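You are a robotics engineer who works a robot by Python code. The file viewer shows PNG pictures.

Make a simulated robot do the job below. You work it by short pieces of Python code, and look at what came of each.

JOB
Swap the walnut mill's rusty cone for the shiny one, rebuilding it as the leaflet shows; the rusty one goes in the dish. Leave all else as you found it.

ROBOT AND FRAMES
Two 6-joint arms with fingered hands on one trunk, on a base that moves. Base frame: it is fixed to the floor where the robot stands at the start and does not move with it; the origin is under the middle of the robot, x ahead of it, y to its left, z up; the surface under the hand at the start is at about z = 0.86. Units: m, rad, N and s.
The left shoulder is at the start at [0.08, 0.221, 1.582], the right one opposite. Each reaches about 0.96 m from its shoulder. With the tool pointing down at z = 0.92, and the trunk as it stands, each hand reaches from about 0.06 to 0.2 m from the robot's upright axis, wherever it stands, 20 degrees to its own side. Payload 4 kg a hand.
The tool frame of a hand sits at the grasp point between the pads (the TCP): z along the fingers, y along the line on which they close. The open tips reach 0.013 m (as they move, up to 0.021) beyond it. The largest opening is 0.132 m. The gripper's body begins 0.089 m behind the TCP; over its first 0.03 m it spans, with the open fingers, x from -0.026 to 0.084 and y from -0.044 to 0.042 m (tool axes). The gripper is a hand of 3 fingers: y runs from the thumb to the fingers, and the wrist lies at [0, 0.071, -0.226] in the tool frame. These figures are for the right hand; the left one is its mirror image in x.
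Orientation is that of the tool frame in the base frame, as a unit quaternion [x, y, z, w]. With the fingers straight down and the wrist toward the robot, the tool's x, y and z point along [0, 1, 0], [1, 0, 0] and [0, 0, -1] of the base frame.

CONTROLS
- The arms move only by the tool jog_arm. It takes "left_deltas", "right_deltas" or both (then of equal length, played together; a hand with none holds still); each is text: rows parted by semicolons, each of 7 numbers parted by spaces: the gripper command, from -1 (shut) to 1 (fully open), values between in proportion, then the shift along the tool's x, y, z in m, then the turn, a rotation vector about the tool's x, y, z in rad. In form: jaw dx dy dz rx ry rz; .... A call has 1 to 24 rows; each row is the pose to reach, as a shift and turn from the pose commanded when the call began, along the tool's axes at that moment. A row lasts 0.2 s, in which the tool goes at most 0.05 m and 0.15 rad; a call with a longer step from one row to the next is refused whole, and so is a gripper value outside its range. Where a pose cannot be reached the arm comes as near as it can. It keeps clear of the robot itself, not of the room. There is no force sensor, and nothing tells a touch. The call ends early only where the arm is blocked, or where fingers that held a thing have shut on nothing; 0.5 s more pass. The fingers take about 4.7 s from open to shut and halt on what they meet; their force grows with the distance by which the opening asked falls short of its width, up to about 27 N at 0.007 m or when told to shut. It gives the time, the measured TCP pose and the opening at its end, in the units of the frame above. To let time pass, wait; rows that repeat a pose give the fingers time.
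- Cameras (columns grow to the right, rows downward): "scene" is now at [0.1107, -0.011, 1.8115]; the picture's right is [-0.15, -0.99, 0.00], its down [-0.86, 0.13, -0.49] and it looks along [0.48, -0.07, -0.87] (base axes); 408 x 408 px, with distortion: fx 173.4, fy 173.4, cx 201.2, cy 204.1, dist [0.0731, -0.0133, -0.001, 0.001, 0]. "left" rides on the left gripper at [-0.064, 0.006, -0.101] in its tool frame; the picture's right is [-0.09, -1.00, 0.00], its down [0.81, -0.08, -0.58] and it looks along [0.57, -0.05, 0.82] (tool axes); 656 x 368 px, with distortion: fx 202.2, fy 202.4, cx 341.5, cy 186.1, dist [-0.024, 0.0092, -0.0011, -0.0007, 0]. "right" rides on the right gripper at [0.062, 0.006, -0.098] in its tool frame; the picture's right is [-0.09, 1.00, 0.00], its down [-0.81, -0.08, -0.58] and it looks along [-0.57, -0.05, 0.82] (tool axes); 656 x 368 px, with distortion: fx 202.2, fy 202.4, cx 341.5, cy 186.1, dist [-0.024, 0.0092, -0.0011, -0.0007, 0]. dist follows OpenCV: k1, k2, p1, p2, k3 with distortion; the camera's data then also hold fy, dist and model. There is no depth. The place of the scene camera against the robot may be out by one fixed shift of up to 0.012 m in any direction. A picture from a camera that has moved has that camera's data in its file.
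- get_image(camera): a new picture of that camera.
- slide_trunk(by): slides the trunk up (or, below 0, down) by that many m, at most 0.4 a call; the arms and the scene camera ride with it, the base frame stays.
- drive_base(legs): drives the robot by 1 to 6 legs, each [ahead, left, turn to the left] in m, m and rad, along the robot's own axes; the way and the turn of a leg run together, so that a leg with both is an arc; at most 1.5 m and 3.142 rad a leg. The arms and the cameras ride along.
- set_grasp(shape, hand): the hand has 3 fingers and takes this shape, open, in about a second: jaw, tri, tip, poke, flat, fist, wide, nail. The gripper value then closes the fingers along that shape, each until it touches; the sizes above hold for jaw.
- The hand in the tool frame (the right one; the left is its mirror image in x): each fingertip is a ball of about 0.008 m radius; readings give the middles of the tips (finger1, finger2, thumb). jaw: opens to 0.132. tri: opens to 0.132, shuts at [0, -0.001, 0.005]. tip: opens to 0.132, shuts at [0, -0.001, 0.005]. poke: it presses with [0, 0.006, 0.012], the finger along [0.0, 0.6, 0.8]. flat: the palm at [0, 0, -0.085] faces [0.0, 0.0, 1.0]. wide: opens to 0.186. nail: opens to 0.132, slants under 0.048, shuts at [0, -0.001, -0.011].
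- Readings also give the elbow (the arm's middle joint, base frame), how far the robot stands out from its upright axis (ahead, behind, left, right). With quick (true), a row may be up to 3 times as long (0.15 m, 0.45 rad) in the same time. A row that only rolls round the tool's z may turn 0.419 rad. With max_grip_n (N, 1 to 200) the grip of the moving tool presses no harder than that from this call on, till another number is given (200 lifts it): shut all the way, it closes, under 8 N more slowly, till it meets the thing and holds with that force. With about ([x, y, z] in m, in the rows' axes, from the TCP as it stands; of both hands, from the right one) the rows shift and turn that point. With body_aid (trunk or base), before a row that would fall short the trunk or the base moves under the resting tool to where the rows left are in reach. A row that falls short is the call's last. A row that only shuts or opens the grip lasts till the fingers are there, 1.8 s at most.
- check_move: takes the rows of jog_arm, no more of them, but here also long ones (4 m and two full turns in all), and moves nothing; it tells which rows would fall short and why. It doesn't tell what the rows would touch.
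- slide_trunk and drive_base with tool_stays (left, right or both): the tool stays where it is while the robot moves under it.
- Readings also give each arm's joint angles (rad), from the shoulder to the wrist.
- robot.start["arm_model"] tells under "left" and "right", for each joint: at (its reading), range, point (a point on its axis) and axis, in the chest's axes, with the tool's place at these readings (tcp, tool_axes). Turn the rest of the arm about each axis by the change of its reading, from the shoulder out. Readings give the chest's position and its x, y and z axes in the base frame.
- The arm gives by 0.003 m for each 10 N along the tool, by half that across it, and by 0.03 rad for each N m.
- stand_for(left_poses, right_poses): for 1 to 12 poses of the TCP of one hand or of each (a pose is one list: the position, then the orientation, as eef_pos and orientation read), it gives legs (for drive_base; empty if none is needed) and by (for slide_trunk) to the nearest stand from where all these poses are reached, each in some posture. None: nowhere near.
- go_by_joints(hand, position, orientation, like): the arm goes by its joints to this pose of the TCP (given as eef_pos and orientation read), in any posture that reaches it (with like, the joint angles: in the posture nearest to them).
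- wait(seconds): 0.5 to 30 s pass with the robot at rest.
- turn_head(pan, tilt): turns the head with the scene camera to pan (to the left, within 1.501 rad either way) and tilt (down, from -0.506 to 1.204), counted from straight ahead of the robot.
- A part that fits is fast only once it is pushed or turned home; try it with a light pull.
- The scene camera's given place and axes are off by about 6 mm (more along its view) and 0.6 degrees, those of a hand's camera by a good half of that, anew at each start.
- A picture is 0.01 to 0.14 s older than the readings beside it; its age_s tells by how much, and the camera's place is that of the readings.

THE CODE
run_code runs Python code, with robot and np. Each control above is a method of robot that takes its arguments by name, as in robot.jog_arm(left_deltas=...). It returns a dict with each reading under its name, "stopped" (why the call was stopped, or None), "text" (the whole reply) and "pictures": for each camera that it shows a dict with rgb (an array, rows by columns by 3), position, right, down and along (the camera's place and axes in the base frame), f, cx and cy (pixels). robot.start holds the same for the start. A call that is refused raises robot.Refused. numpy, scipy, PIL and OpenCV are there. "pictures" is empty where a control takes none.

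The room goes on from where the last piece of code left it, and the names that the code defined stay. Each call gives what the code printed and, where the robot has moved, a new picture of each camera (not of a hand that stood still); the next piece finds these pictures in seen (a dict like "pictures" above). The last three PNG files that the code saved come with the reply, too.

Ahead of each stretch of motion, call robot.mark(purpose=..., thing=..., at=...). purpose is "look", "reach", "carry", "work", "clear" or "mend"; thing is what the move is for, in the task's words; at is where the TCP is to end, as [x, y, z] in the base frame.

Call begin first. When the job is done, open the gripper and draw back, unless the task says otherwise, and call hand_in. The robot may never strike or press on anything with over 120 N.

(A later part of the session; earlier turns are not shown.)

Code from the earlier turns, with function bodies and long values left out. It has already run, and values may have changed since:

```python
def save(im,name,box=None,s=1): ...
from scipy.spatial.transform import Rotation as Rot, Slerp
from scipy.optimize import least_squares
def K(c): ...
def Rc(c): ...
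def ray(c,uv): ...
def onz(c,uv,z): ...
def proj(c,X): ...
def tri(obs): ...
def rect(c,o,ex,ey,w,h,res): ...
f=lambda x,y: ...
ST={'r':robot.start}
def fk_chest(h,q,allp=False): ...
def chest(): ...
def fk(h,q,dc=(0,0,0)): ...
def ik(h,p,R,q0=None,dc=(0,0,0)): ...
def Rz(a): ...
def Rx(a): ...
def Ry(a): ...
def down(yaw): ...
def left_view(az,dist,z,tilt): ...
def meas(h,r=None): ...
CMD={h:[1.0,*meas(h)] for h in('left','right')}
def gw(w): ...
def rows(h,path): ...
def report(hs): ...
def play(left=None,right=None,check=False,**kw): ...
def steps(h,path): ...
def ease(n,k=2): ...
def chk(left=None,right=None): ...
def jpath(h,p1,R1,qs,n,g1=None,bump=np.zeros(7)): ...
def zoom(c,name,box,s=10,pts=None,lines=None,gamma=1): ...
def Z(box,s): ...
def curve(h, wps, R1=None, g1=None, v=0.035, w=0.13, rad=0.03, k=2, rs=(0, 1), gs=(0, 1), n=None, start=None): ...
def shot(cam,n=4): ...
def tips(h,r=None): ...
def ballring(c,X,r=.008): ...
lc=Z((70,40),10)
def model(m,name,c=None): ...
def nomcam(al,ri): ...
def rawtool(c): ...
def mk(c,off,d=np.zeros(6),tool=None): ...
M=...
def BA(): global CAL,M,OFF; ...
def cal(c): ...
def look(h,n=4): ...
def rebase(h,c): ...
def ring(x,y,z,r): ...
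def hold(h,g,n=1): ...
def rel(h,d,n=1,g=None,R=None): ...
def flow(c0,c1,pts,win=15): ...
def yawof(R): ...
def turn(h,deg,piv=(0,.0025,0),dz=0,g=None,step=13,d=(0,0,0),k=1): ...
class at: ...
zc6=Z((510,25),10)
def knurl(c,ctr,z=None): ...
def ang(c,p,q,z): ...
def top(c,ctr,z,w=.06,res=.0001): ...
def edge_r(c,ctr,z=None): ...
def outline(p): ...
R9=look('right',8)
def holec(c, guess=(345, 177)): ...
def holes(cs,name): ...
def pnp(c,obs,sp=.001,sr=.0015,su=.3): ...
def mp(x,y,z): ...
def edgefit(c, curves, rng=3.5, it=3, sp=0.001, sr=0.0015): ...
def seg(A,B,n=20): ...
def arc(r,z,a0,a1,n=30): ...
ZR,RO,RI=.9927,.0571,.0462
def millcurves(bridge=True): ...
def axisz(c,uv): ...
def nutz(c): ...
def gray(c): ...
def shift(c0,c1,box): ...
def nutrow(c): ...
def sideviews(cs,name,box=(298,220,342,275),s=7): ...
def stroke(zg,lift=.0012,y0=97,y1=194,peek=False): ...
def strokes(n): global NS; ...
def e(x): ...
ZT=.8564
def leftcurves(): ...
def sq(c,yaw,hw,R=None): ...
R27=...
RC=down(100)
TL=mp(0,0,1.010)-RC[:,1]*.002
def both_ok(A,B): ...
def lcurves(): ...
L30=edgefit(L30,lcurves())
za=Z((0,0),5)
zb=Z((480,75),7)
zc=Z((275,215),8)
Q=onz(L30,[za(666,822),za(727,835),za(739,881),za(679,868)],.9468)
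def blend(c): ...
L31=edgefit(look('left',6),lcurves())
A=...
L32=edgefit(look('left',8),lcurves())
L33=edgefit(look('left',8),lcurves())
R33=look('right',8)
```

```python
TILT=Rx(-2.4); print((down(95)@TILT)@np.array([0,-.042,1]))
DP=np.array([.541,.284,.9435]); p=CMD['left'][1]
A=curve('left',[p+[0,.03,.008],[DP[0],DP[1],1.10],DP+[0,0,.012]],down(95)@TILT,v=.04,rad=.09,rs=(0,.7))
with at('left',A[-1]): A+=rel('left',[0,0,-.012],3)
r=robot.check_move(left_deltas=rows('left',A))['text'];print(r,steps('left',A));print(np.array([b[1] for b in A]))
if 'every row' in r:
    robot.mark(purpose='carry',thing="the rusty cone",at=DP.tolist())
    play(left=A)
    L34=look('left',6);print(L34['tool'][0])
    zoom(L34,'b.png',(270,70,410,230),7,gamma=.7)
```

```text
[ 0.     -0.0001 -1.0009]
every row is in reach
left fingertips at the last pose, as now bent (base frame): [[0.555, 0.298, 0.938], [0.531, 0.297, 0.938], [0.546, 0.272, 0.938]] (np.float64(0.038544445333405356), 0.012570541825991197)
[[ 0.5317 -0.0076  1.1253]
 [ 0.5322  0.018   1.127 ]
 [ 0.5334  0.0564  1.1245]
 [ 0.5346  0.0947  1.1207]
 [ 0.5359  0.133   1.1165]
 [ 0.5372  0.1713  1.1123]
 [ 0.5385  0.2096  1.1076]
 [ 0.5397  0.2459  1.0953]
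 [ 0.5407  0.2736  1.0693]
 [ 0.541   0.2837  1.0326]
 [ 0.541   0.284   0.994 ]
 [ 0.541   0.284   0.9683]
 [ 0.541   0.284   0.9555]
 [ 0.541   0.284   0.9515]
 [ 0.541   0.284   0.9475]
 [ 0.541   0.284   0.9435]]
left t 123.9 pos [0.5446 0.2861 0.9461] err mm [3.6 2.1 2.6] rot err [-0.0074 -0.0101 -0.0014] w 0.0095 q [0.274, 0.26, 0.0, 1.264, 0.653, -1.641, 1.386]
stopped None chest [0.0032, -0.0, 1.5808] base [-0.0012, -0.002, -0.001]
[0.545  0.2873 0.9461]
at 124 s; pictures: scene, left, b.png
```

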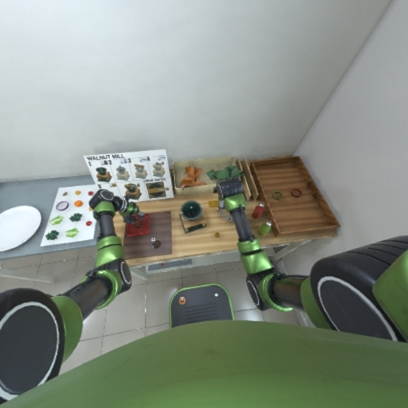

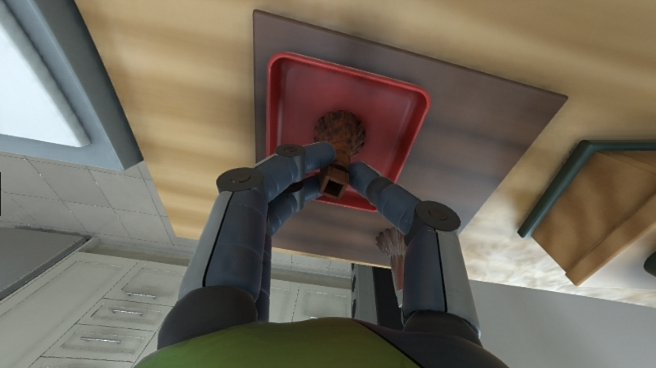

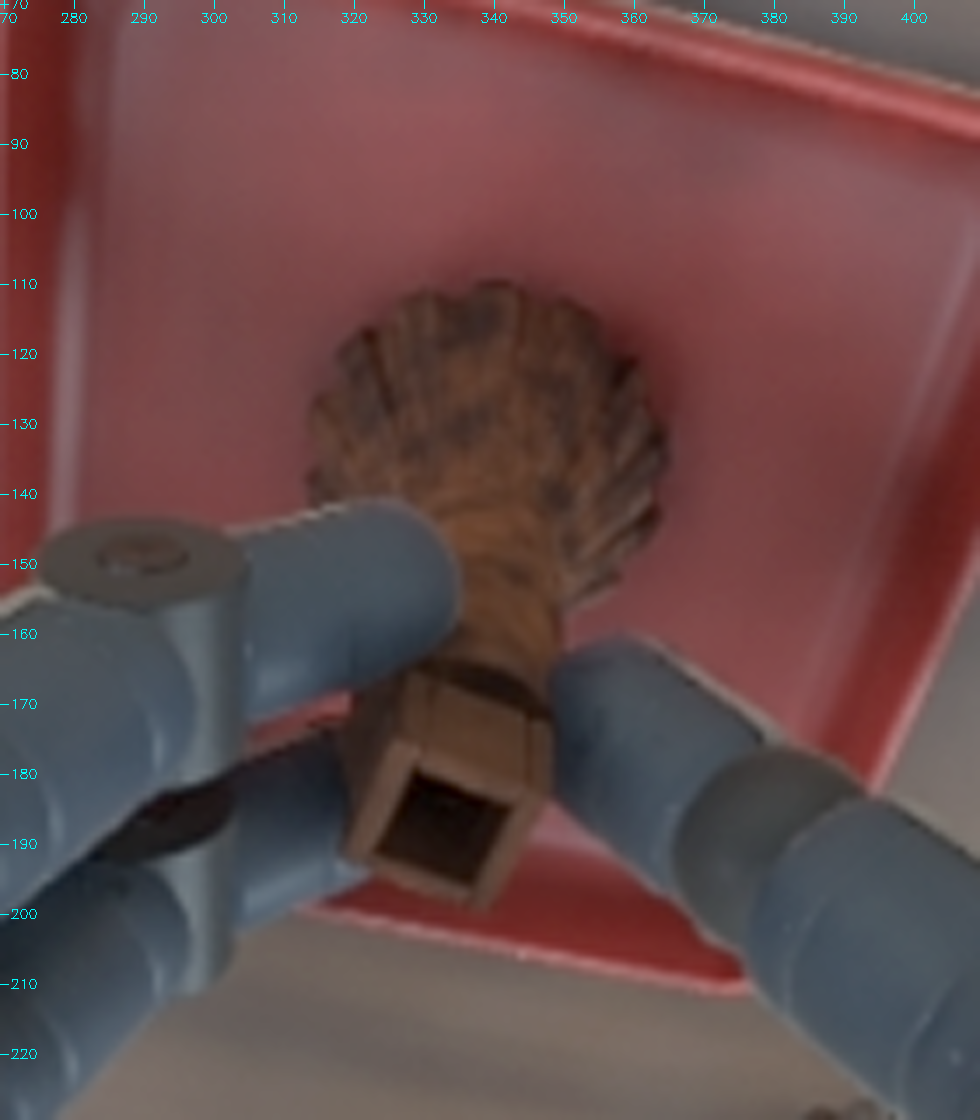

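```python
SH=np.array([.4165,.1922,.9469]); RS=down(86)@TILT; GP=np.array([0,.0025,.013])
TS=SH+[0,0,-.0063-.013]-RS@GP
E=Rot.from_rotvec([.005,.006,0]).as_matrix(); TSc=TS-[.0025,.002,.0005]
p=CMD['left'][1]
A=rel('left',[0,0,.001],g=gw(.036))
with at('left',A[-1]): A+=hold('left',gw(.036))
with at('left',A[-1]): A+=curve('left',[p+[0,0,.068],TSc+[0,0,.068],TSc+[0,0,.008]],E@RS,gw(.040),v=.03,rad=.035,rs=(.2,.7))
with at('left',A[-1]): A+=rel('left',[0,0,-.008],1)
r=robot.check_move(left_deltas=rows('left',A))['text'];print(r,steps('left',A));print(np.array([b[1] for b in A]))
if 'every row' in r:
    robot.mark(purpose='reach',thing="the shiny cone",at=TS.tolist())
    play(left=A)
    L35=look('left',8);print(L35['tool'][0],TS,Rot.from_matrix(L35['tool'][1]@RS.T).as_rotvec())
    zoom(L35,'b.png',(280,90,400,220),8,gamma=.7,lines=[sq(SH,-1,.00675),ring(SH[0],SH[1],.8616,.0235)])
```

```text
every row is in reach
left fingertips at the last pose, as now bent (base frame): [[0.43, 0.199, 0.934], [0.406, 0.203, 0.934], [0.416, 0.177, 0.935]] (np.float64(0.029079705146554672), 0.034949618429725306)
[[0.541  0.284  0.9445]
 [0.541  0.284  0.9445]
 [0.541  0.284  0.9542]
 [0.541  0.284  0.9736]
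 [0.5354 0.2797 1.0011]
 [0.5143 0.2637 1.0107]
 [0.4912 0.2461 1.0101]
 [0.4681 0.2285 1.0095]
 [0.4449 0.2109 1.0088]
 [0.4227 0.194  1.0025]
 [0.4138 0.1872 0.9771]
 [0.4138 0.1872 0.9577]
 [0.4138 0.1872 0.948 ]
 [0.4138 0.1872 0.94  ]]
left t 128.0 pos [0.4162 0.1898 0.9383] err mm [ 2.4  2.6 -1.7] rot err [-0.0029 -0.0065 -0.0062] w 0.0397 q [0.084, -0.106, 0.0, 1.682, 0.648, -1.669, 1.447]
stopped None chest [0.0027, -0.0002, 1.5807] base [-0.0012, -0.002, -0.001]
[0.4162 0.1899 0.9381] [0.4163 0.1892 0.9405] [ 0.003   0.0003 -0.0039]
at 128 s; pictures: scene, left, b.png
```

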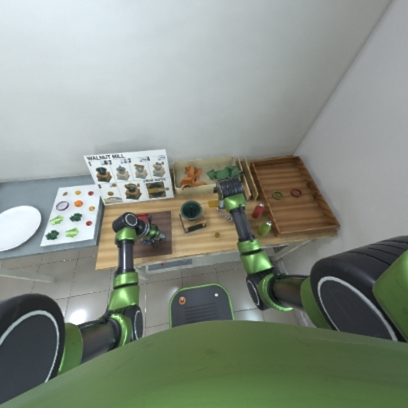

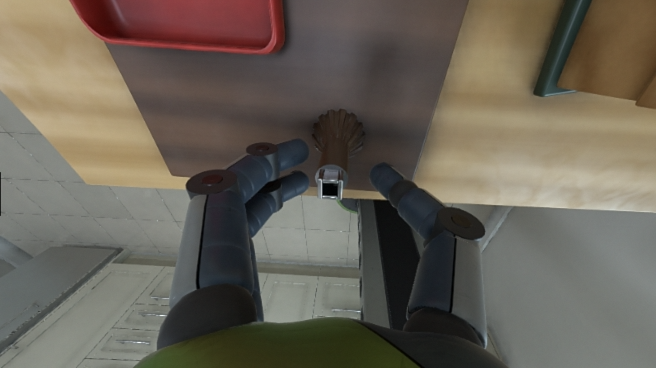

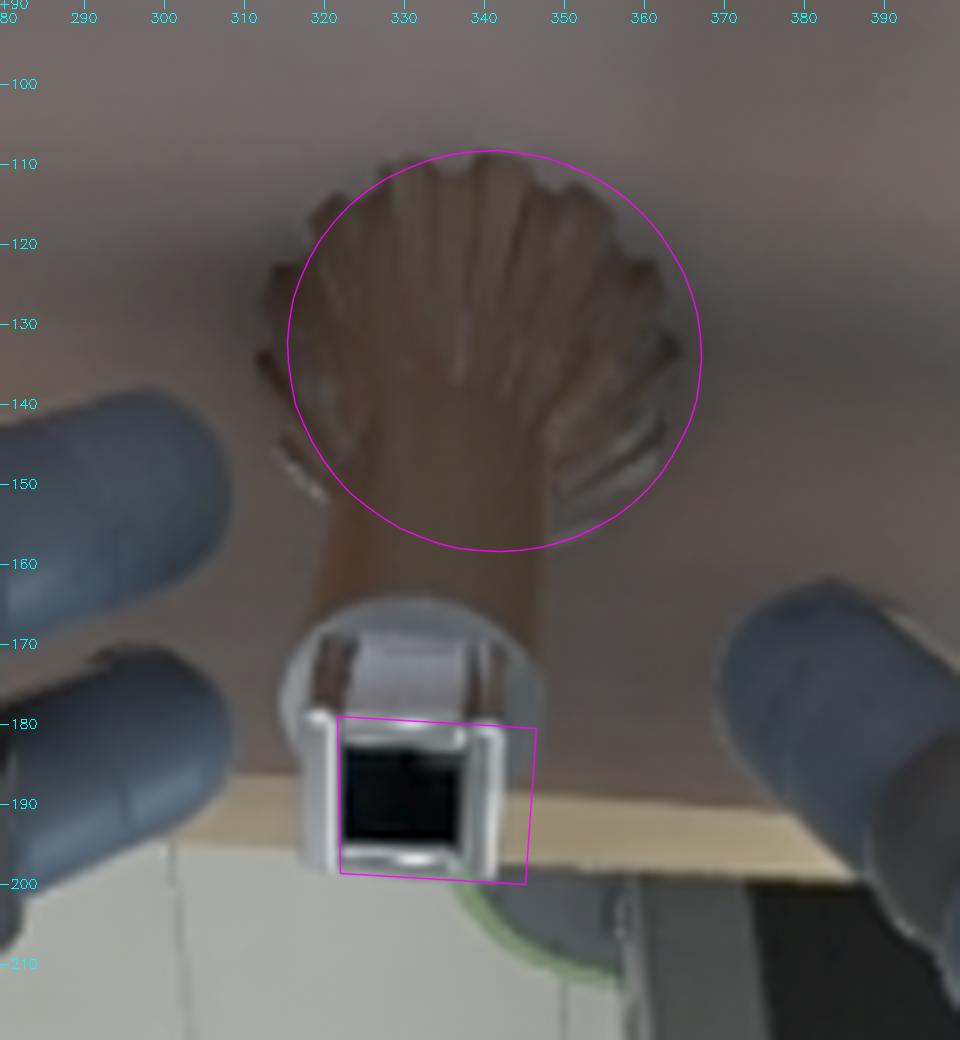

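```python
A=rel('left',RS[:,1]*.0016+[0,0,.0015],g=gw(.026))
with at('left',A[-1]): A+=hold('left',-1)
play(left=A,max_grip_n=16)
L36=look('left',8);print(L36['tool'][0],Rot.from_matrix(L36['tool'][1]@RS.T).as_rotvec())
zoom(L36,'a.png',(280,90,400,220),8,gamma=.7)
p=CMD['left'][1]; RI_=down(100)@TILT
TI=mp(0,0,1.124-.013)-RI_@GP
TIc=TI-[.001,.001,0]
A=curve('left',[p+[0,0,.17],TIc+[0,0,.02],TIc],RI_,v=.035,rad=.08,rs=(.2,.8),k=3)
chk(A);print(np.array([b[1] for b in A]))
```

```text
left t 129.8 pos [0.4172 0.1896 0.9403] err mm [ 3.3  0.8 -1.3] rot err [-0.0029 -0.0065 -0.0062] w 0.0127 q [0.087, -0.106, 0.0, 1.684, 0.648, -1.672, 1.445]
stopped None chest [0.003, -0.0, 1.5806] base [-0.0012, -0.002, -0.001]
[0.4169 0.1899 0.9402] [ 0.0025  0.0007 -0.0054]
left 15 [0.033 0.034] every row is in reach
left fingertips at the last pose, as now bent (base frame): [[0.542, -0.006, 1.121], [0.518, -0.008, 1.12], [0.535, -0.032, 1.121]]
[[ 0.4139  0.1888  0.9498]
 [ 0.4139  0.1888  0.9664]
 [ 0.4139  0.1888  0.9912]
 [ 0.4139  0.1888  1.0244]
 [ 0.4151  0.1866  1.0574]
 [ 0.4212  0.1757  1.0878]
 [ 0.4331  0.1544  1.1097]
 [ 0.4482  0.1272  1.1206]
 [ 0.4642  0.0986  1.1255]
 [ 0.4802  0.0699  1.1299]
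 [ 0.4962  0.0412  1.1343]
 [ 0.5122  0.0125  1.1378]
 [ 0.5243 -0.0092  1.1385]
 [ 0.5307 -0.0207  1.1322]
 [ 0.5307 -0.0207  1.1239]]
at 130 s; pictures: scene, left, a.png
```

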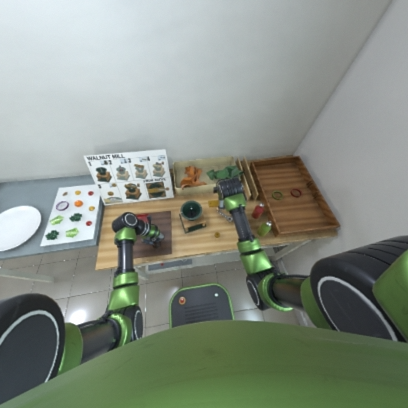

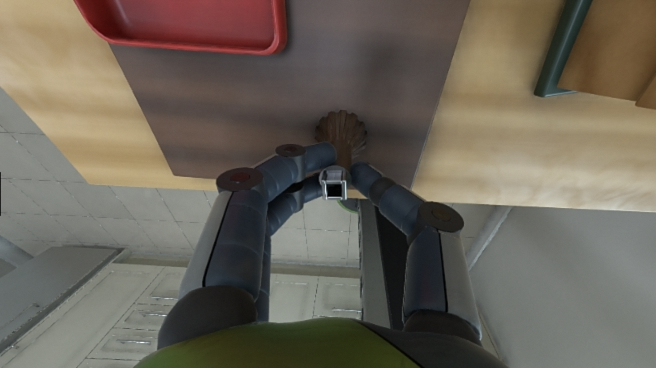

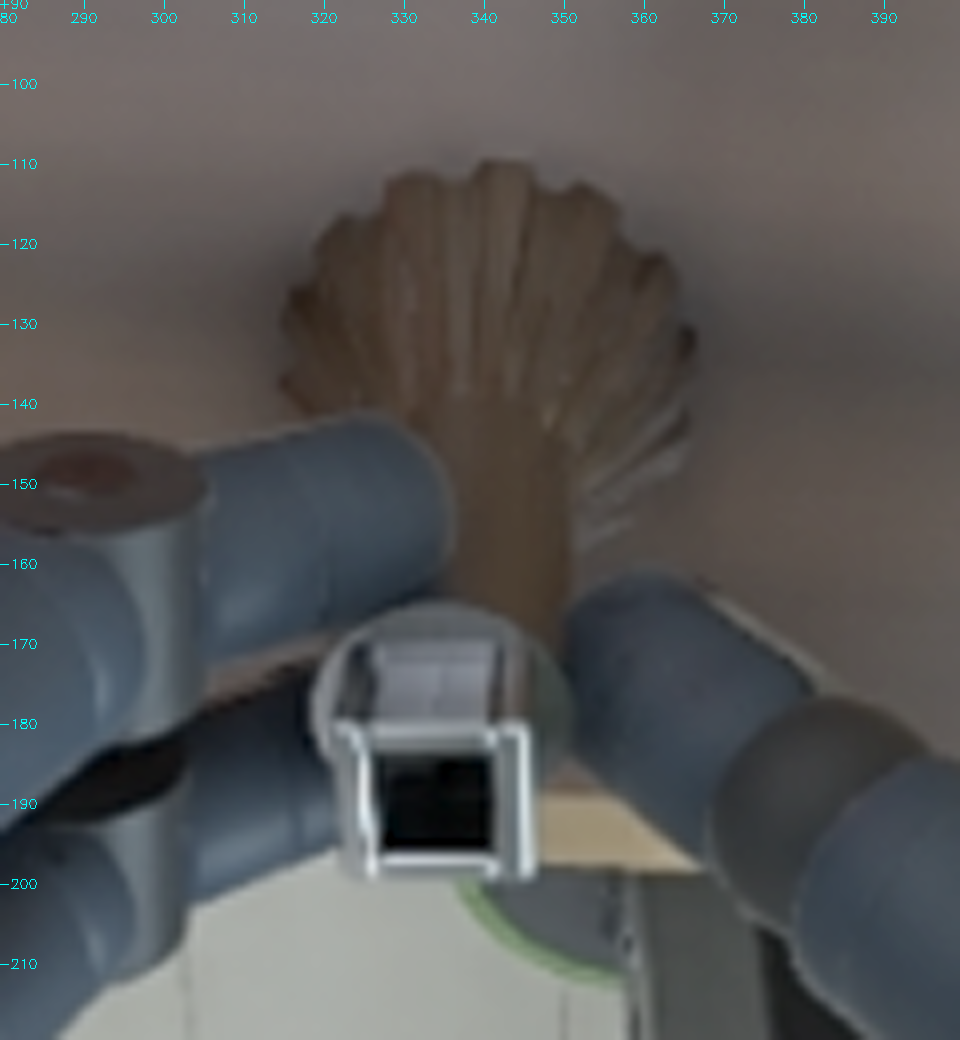

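```python
TIc=TI-[.001,.001,.004]
A=curve('left',[p+[0,0,.17],TIc+[0,0,.022],TIc],RI_,v=.035,rad=.08,rs=(.2,.8),k=3)
robot.mark(purpose='carry',thing="the shiny cone",at=[.532,-.02,1.010])
play(left=A)
L37=edgefit(look('left',8),lcurves()[:2]+lcurves()[4:]);print(L37['tool'][0],L37['res'],Rot.from_matrix(L37['tool'][1]@RI_.T).as_rotvec(),Rot.from_matrix(L37['raw'][1]@RI_.T).as_rotvec())
def scurves(): return [arc(RO,ZR,-55,50),arc(RO,ZR,125,225),arc(RI,ZR,-50,50),arc(RI,ZR,120,220)]
R37=edgefit(look('right',8),scurves());print(R37['tool'][0],R37['res'])
zb_=L37['tool'][0][2]-.0787
zoom(L37,'a.png',(280,80,400,210),8,gamma=.7,lines=[arc(.0235,zb_,0,360),sq(mp(0,0,zb_+.0853),13,.00675)]); zoom(R37,'b.png',(310,250,400,330),12,gamma=.8,lines=[arc(.0235,zb_,0,360)],pts=[mp(0,0,1.029)])
```

```text
left t 133.4 pos [ 0.5322 -0.0187  1.1189] err mm [ 1.5  2.  -1. ] rot err [-0.0052 -0.0061 -0.0024] w 0.0122 q [-0.387, 0.298, 0.0, 1.723, 0.546, -1.614, 2.267]
stopped None chest [0.005, -0.0006, 1.5813] base [-0.0012, -0.002, -0.001]
[ 0.5311 -0.0206  1.1178] (120, 0.1) [-0.0041  0.0002  0.0006] [-0.0041 -0.0068  0.0006]
[ 0.5256 -0.1684  1.0499] (114, 0.09)
at 133 s; pictures: scene, left, a.png, b.png
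```

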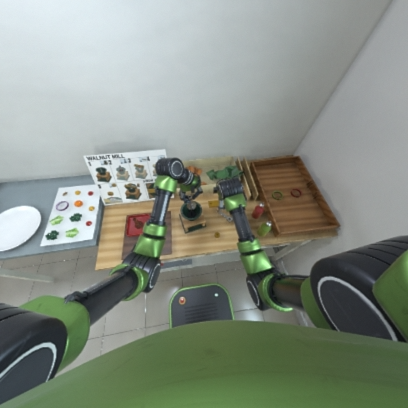

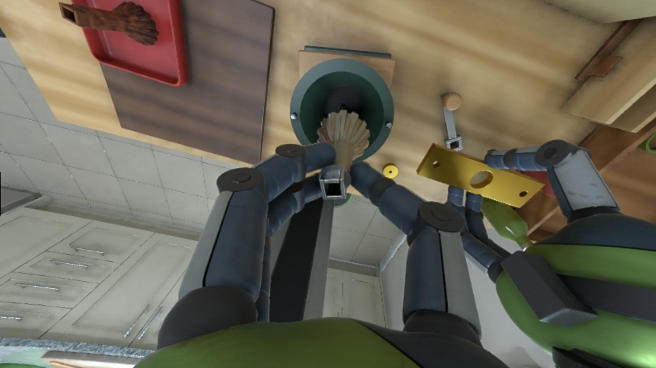

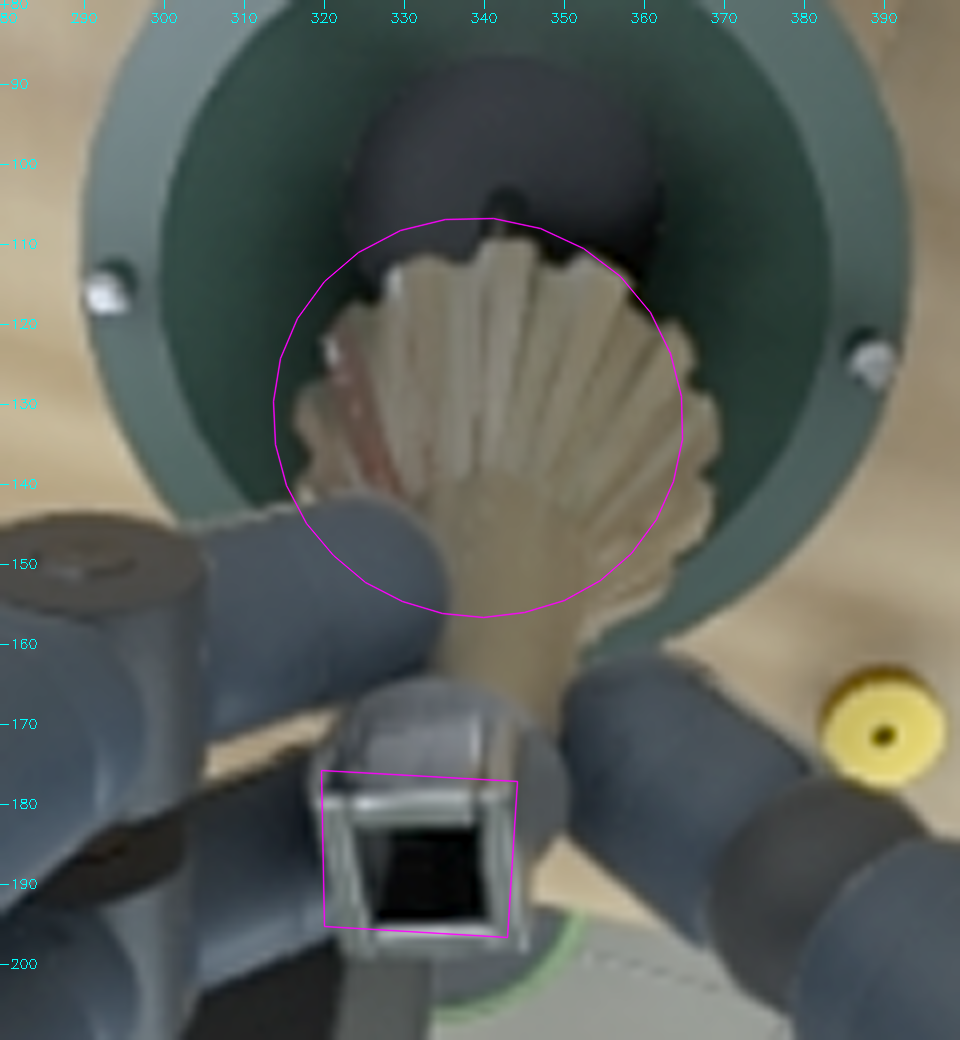

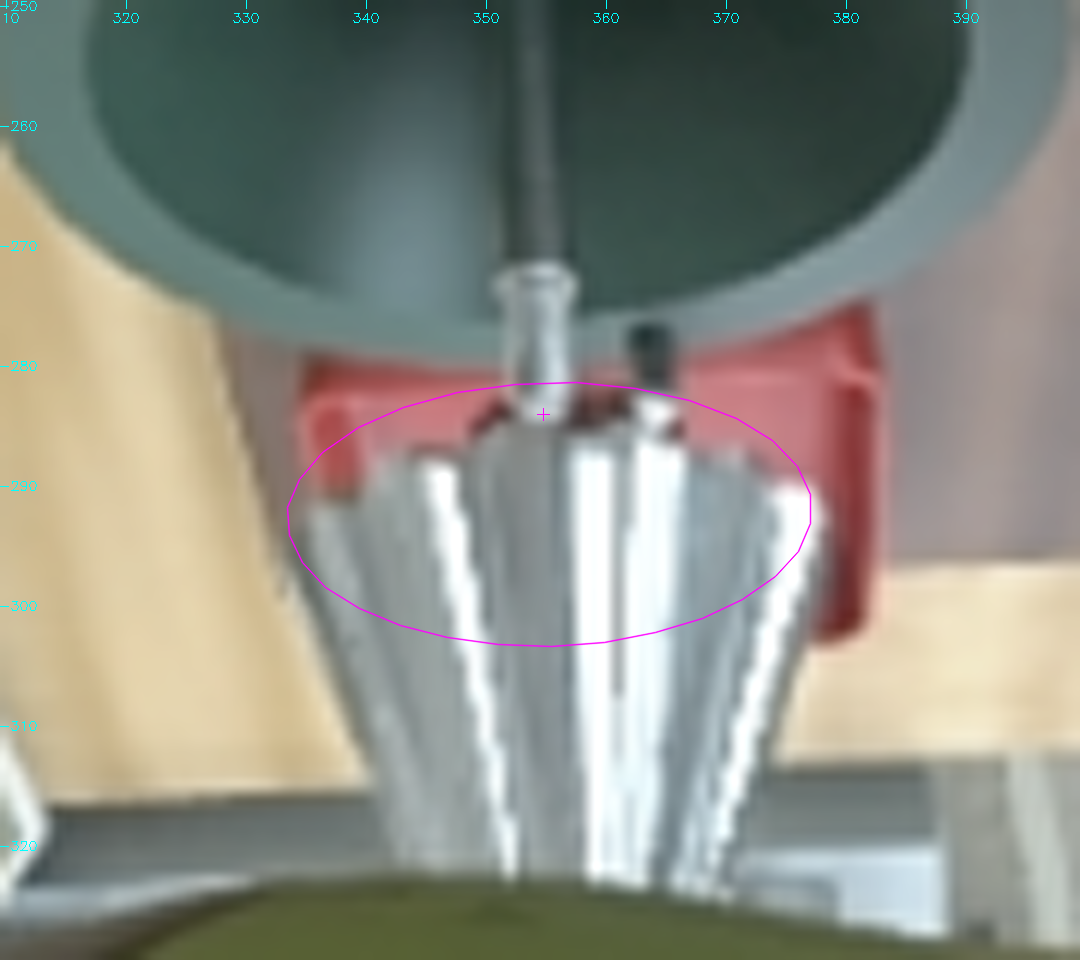

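```python
zl=Z((280,80),8); zr=Z((310,250),12)
PL=[zl(*q) for q in [(293,422),(324,340),(362,301),(395,266),(432,252),(492,238),(527,239),(586,250),(620,268),(677,320),(696,357),(716,405),(722,440),(716,492),(704,530),(299,485)]]
PR=[zr(*q) for q in [(310,505),(375,458),(440,445),(690,445),(745,452),(800,480),(827,520)]]
def ringres(c,P,x):
    Q=onz(c,P,x[2]); return (np.linalg.norm(Q[:,:2]-x[:2],axis=1)-x[3])*1e3
s=least_squares(lambda x:np.r_[ringres(L37,PL,x),.5*ringres(R37,PR,x)],[.531,-.019,1.042,.0235],x_scale=1e-3);print(s.x,s.fun.round(1))
BOT=s.x[:3]
P35=[Z((280,90),8)(*q) for q in [(257,358),(274,266),(312,212),(340,193),(380,165),(415,155),(480,152),(520,156),(577,184),(610,210),(654,262),(681,345),(668,420),(281,440)]]
T35=onz(L35,Z((280,90),8)(402,794),.9469)
s=least_squares(lambda x:ringres(L35,P35,np.r_[x[0],x[1],x[2],s.x[3]]),[.416,.194,.863],x_scale=1e-3);print(T35,s.x,s.fun.round(1))
for Lc in(.082,.085): TOP=onz(L37,zl(425,873),BOT[2]+Lc);print(TOP,'axis',M['x'],M['y'])
Q=onz(L37,[zl(360,825),zl(482,823),zl(489,919),zl(372,921)],TOP[2]);print([ (np.linalg.norm(d).round(4),(np.degrees(np.arctan2(d[1],d[0]))%90).round(1)) for d in Q-np.roll(Q,1,0)])
print('pins',onz(L37,zl(107,294),1.001)-mp(0,M['pin'],0),onz(L37,zl(872,364),1.001)-mp(0,-M['pin'],0))
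```

```text
[ 0.5309 -0.0205  1.0451  0.024 ] [ 0.1 -0.2 -0.6  0.3 -0.   0.2  0.2  0.4  0.3  0.1 -0.4 -0.1  0.  -0.1
 -0.  -0.2 -0.3  0.  -0.5 -0.4  0.4  0.6  0.3]
[0.4171 0.1945 0.9469] [0.416  0.1951 0.8618] [ 0.1  0.2  0.1 -0.3  0.2  0.  -0.1  0.2 -0.1 -0.2  0.1  0.3 -0.2 -0.2]
[ 0.5318 -0.0173  1.1271] axis 0.5311744914092957 -0.016716503129503336
[ 0.5339 -0.017   1.1301] axis 0.5311744914092957 -0.016716503129503336
[(np.float64(0.0079), np.float64(18.9)), (np.float64(0.0081), np.float64(18.3)), (np.float64(0.0079), np.float64(18.8)), (np.float64(0.0081), np.float64(18.6))]
pins [ 0.0002 -0.0003  1.001 ] [0.0002 0.0004 1.001 ]
at 133 s; pictures: none, as the robot has not moved
```

```python
def about(h,c,rv,d,n=1,g=None):
    g0,p,R=CMD[h]; g=g0 if g is None else g; out=[]
    for s in np.arange(1,n+1)/n:
        Q=Rot.from_rotvec(np.array(rv)*s).as_matrix(); out.append((g,c+Q@(p-c)+np.array(d)*s,Q@R))
    return out
dd=np.array([.0008,.0032,.082]);dd/=np.linalg.norm(dd)
play(left=about('left',BOT,np.cross(dd,[0,0,1]),[.0005,.0038,-.007],2))
L38=edgefit(look('left',8),lcurves()[:2]+lcurves()[4:]);print(L38['tool'][0],L38['res'])
R38=edgefit(look('right',8),scurves())
def carry(c0,c1,X): # a point fixed in the hand, from one fitted picture to another
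    p0,R0_=c0['tool'];p1,R1_=c1['tool']; return p1+R1_@R0_.T@(X-p0)
TOP=np.array([.5317,-.0173,1.1271])
b38=carry(L37,L38,BOT);print(b38,carry(L37,L38,TOP))
zoom(L38,'a.png',(280,80,400,210),8,gamma=.7,lines=[arc(.024,b38[2],0,360),sq(mp(0,0,b38[2]+.082),18.6,.0065)]); zoom(R38,'b.png',(310,250,400,330),12,gamma=.8,lines=[arc(.024,b38[2],0,360),seg(mp(0,0,.98),mp(0,0,1.09))])
```

```text
left t 134.4 pos [ 0.5315 -0.0201  1.1133] err mm [ 1.  -0.3  0.5] rot err [-0.0031 -0.0067 -0.0029] w 0.0122 q [-0.407, 0.298, 0.0, 1.71, 0.499, -1.609, 2.264]
stopped None chest [0.005, -0.0007, 1.5813] base [-0.0012, -0.002, -0.001]
[ 0.5313 -0.0209  1.1118] (117, 0.09)
[ 0.5319 -0.0179  1.0392] [ 0.5318 -0.018   1.1213]
at 134 s; pictures: scene, left, a.png, b.png
```

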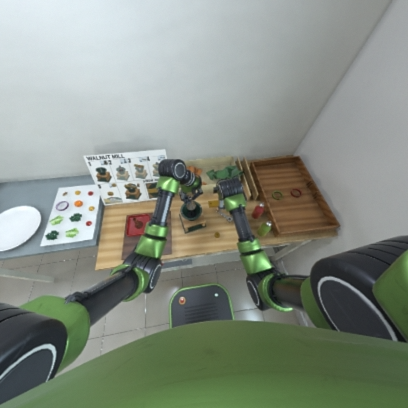

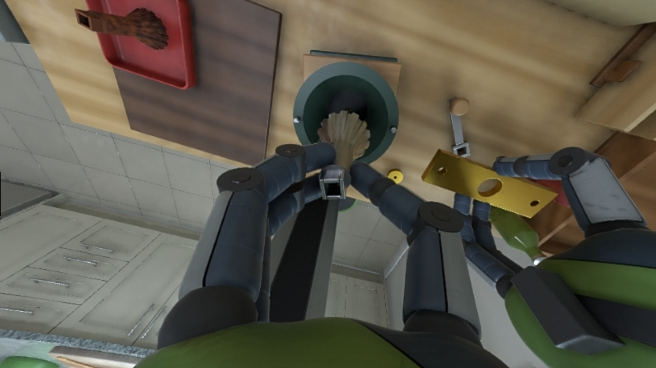

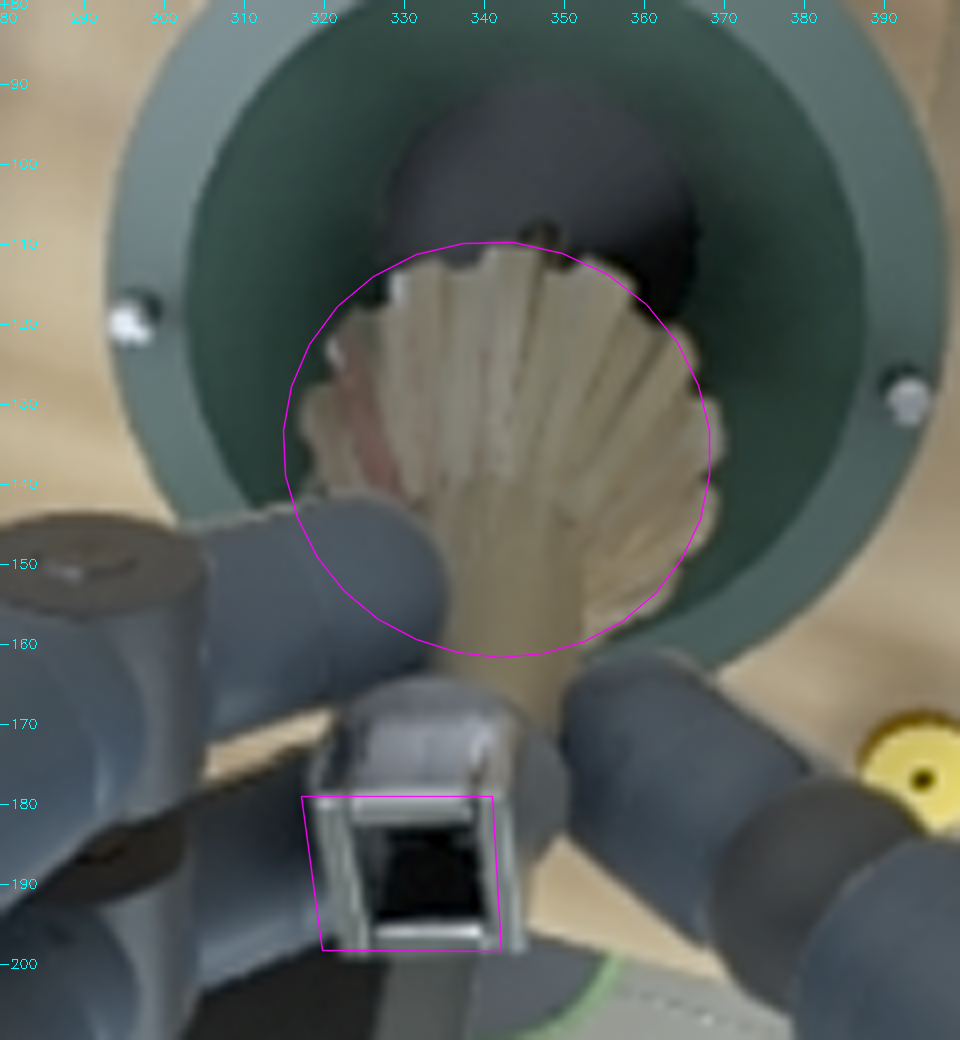

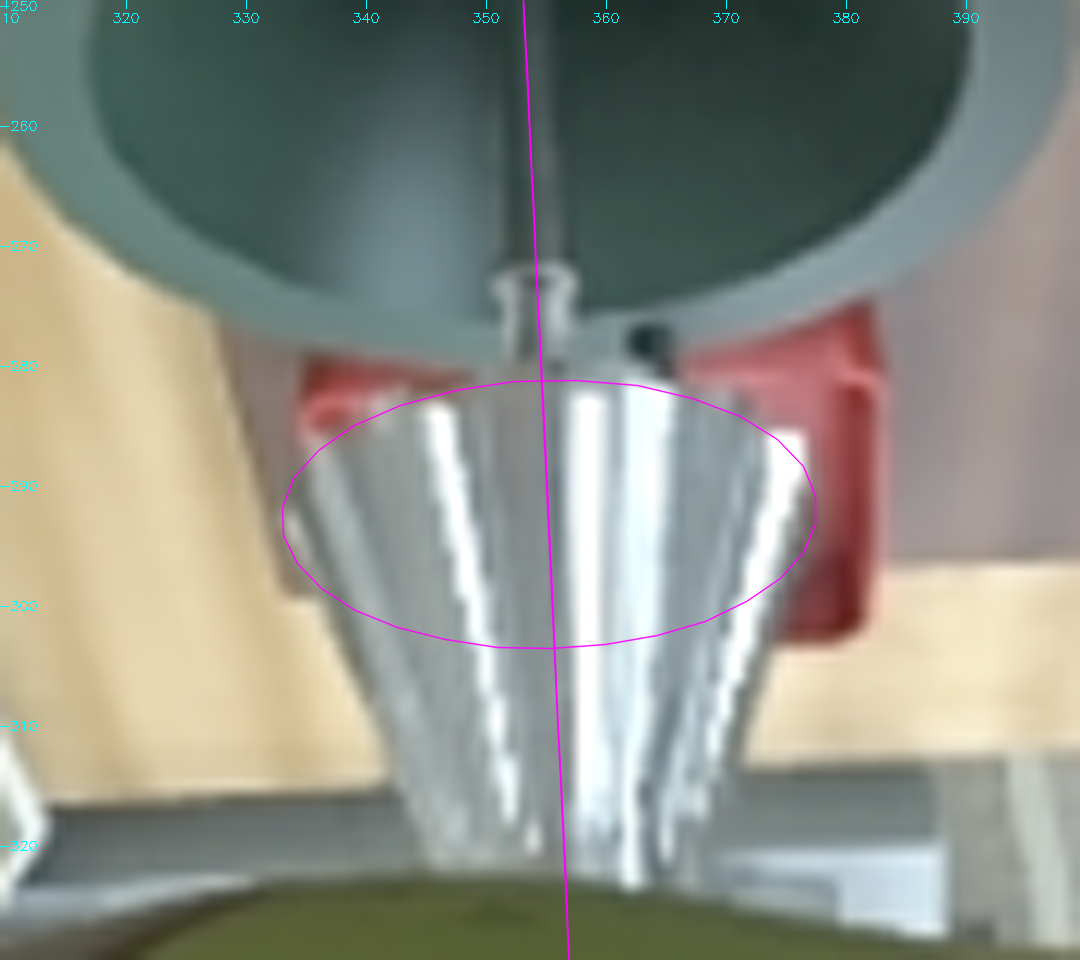

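```python
A=rel('left',[-.0003,.0018,-.002],1)
with at('left',A[-1]): A+=rel('left',[0,0,-.015],4)
play(left=A)
def coneview():
    L=edgefit(look('left',8),lcurves()[:2]+lcurves()[4:]);print(L['tool'][0],L['res'])
    R=edgefit(look('right',8),scurves())
    b=carry(L37,L,BOT);print(b,carry(L37,L,TOP),'in hand: foot',shift(L38,L,(326,116,362,140)),'top',shift(L38,L,(320,176,346,200)))
    zoom(L,'a.png',(280,80,400,210),8,gamma=.7,lines=[arc(.024,b[2],0,360),sq(mp(0,0,b[2]+.082),18.6,.0065)]); zoom(R,'b.png',(310,235,400,325),11,gamma=.8,lines=[arc(.024,b[2],0,360),seg(mp(0,0,.98),mp(0,0,1.09))])
    return L,R
L39,R39=coneview()
```

```text
left t 135.8 pos [ 0.532  -0.0153  1.097 ] err mm [1.8 2.7 1.2] rot err [-0.0031 -0.0067 -0.0029] w 0.0122 q [-0.403, 0.284, 0.0, 1.679, 0.499, -1.573, 2.238]
stopped None chest [0.005, -0.0007, 1.5813] base [-0.0012, -0.002, -0.001]
[ 0.5312 -0.0178  1.0943] (120, 0.09)
[ 0.5317 -0.0147  1.0216] [ 0.5317 -0.0149  1.1037] in hand: foot [-0.0322 -0.077 ] top [0.051  0.1135]
at 136 s; pictures: scene, left, a.png, b.png
```

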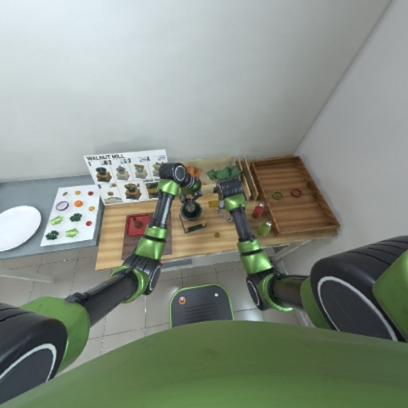

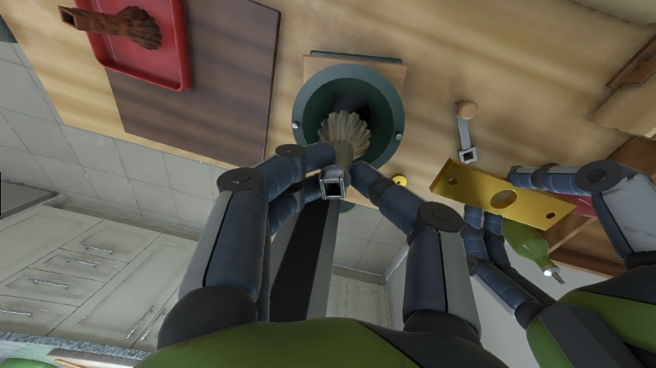

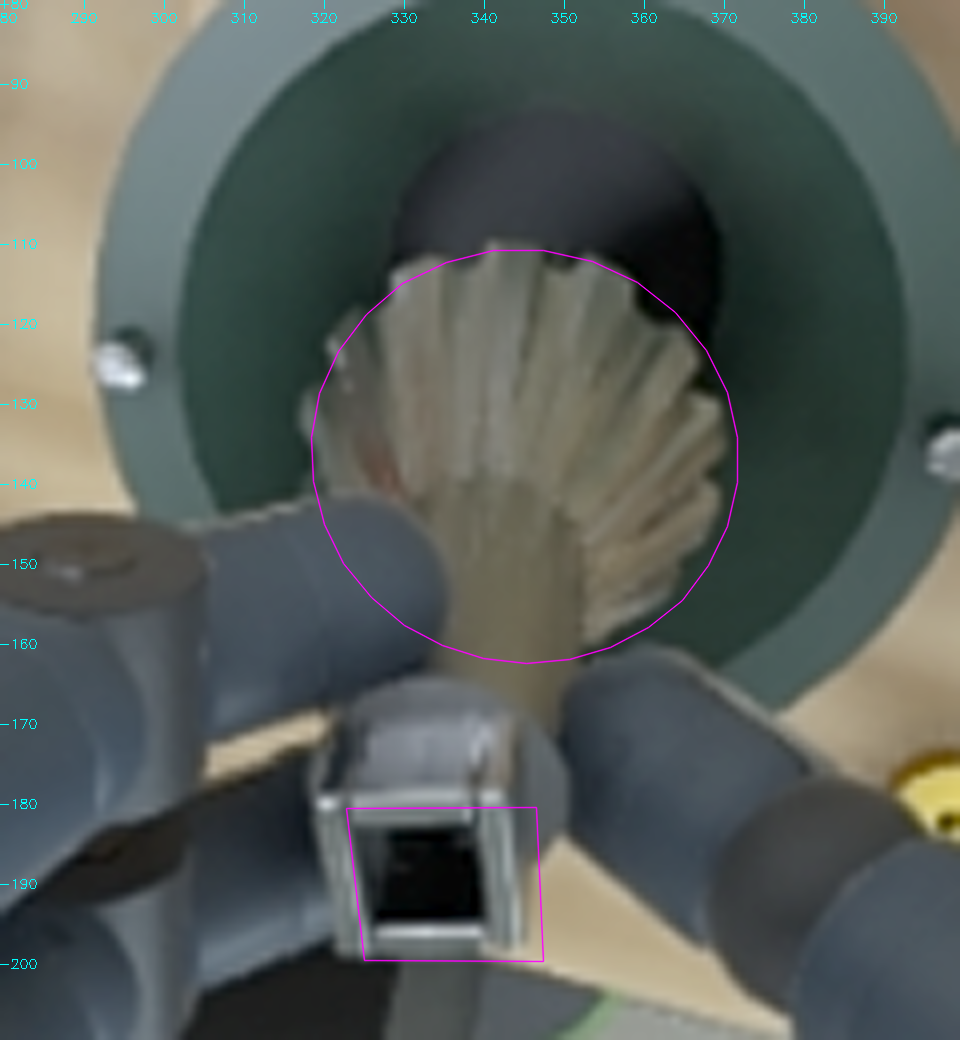

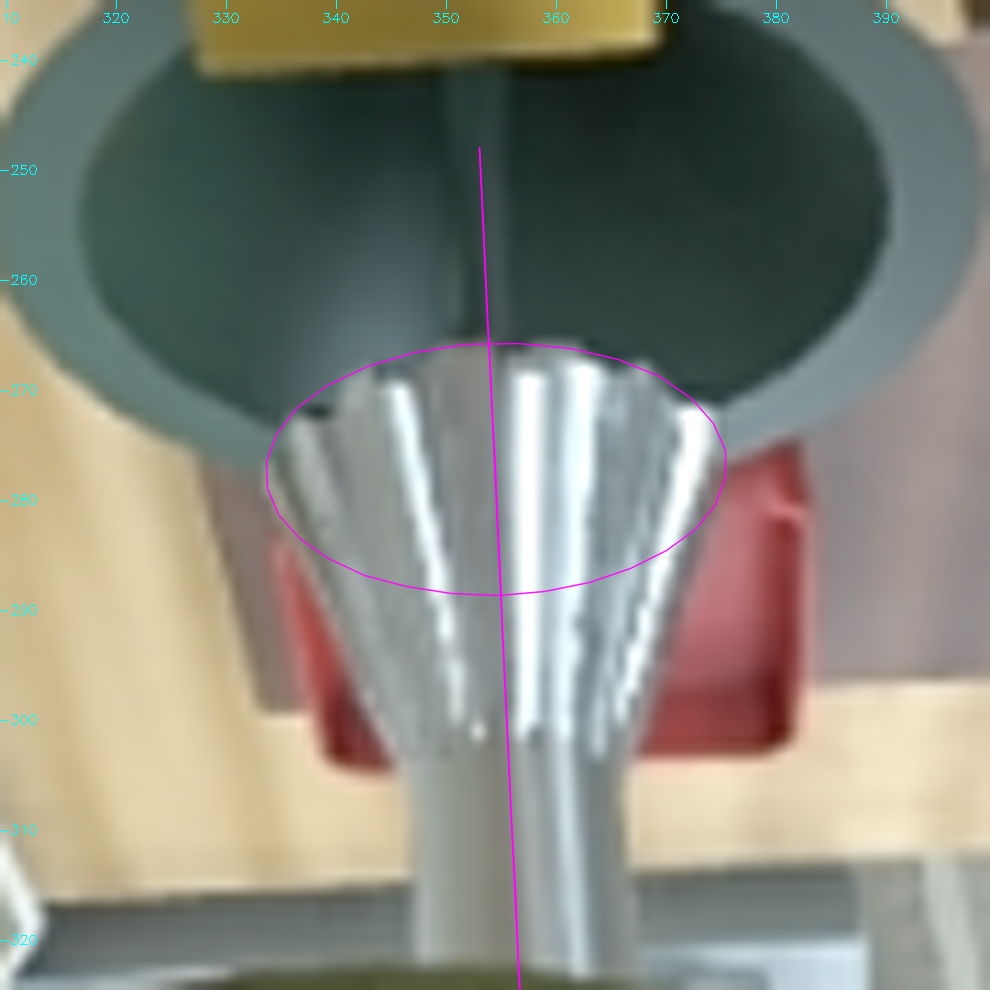

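```python
A=rel('left',[0,-.0009,-.001],1)
with at('left',A[-1]): A+=rel('left',[0,0,-.010],4)
play(left=A); L40,R40=coneview()
```

```text
left t 137.1 pos [ 0.5315 -0.0169  1.086 ] err mm [1.3 2.  1.2] rot err [-0.0031 -0.0067 -0.0029] w 0.0122 q [-0.405, 0.276, 0.0, 1.656, 0.499, -1.545, 2.225]
stopped None chest [0.0051, -0.0007, 1.5813] base [-0.0012, -0.002, -0.001]
[ 0.5309 -0.0187  1.0835] (120, 0.1)
[ 0.5314 -0.0157  1.0108] [ 0.5314 -0.0158  1.0929] in hand: foot [0.0135 0.3024] top [-0.3027  0.0582]
at 137 s; pictures: scene, left, a.png, b.png
```

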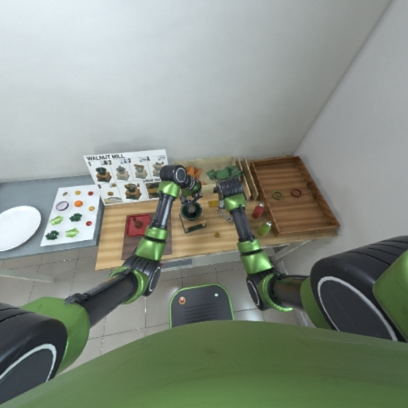

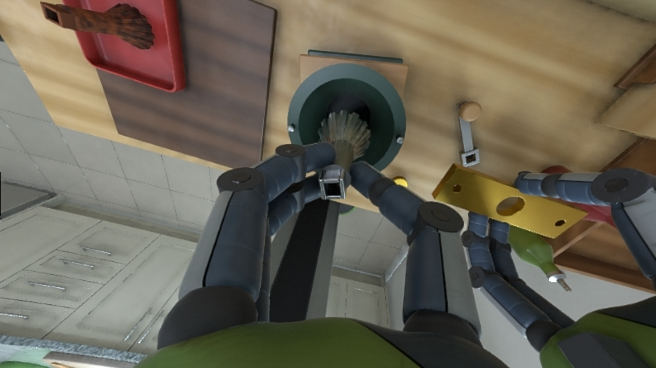

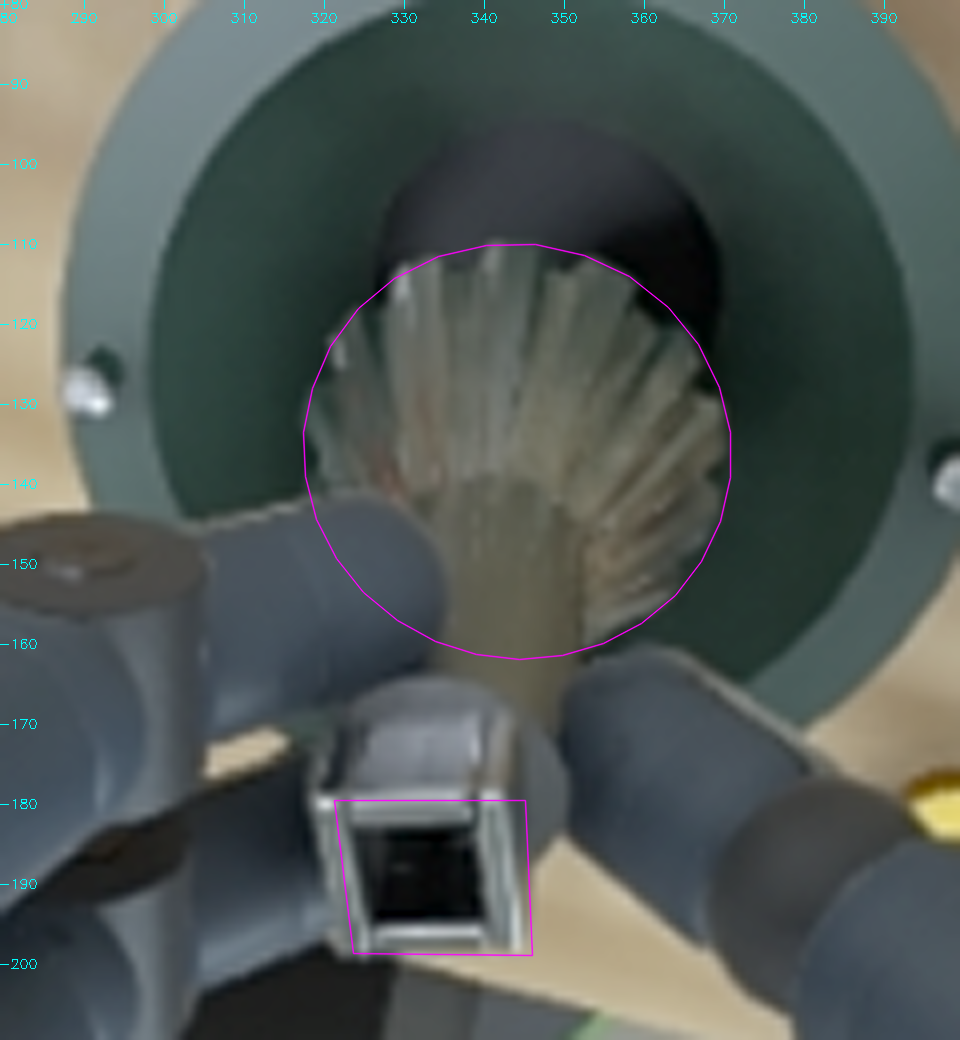

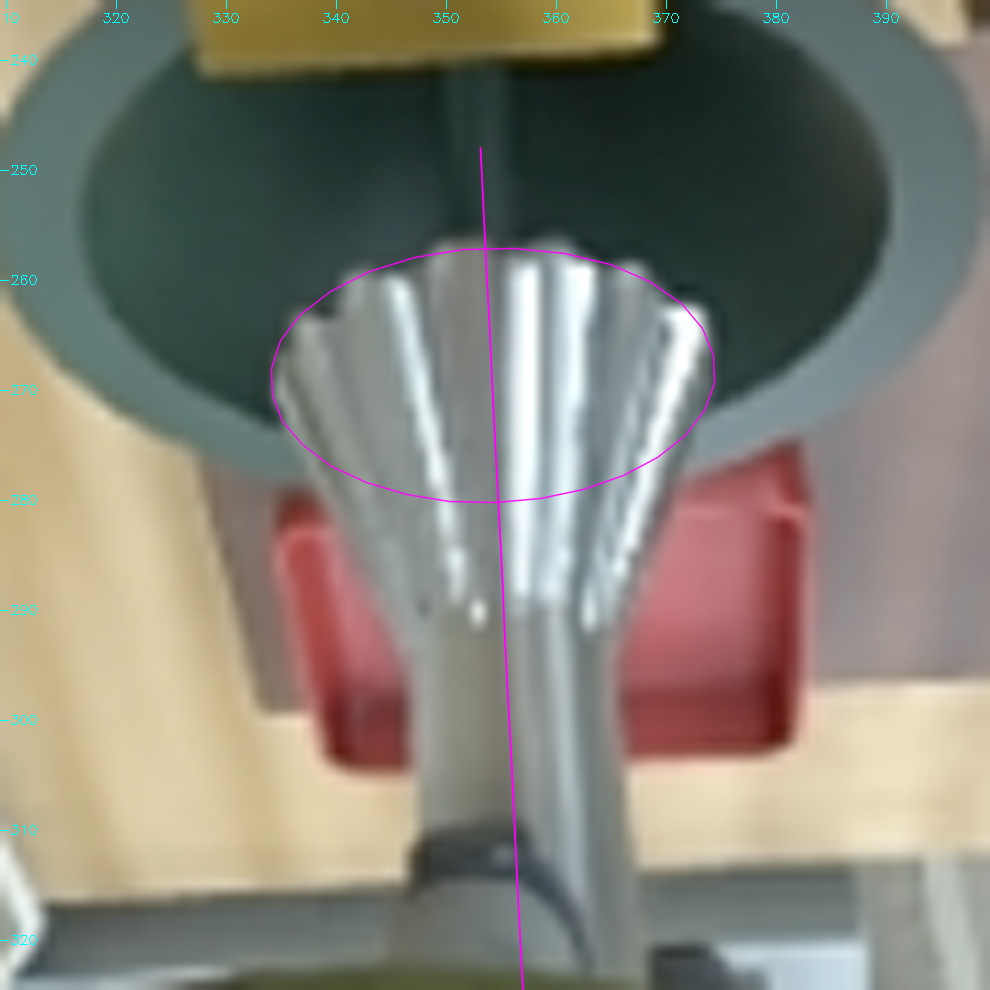

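```python
play(left=curve('left',[CMD['left'][1]+[0,-.0006,-.070]],v=.012,k=2)); L41,R41=coneview()
```

```text
left t 139.1 pos [ 0.5322 -0.019   1.0155] err mm [2.  0.5 0.7] rot err [-0.0031 -0.0067 -0.0029] w 0.0122 q [-0.407, 0.253, 0.0, 1.487, 0.508, -1.375, 2.135]
stopped None chest [0.005, -0.0007, 1.5813] base [-0.0012, -0.002, -0.001]
[ 0.5314 -0.0201  1.0157] (117, 0.1)
[ 0.532 -0.017  0.943] [ 0.532  -0.0172  1.0251] in hand: foot [-0.2854  0.5473] top [ 0.2006 -0.5281]
at 139 s; pictures: scene, left, a.png, b.png
```

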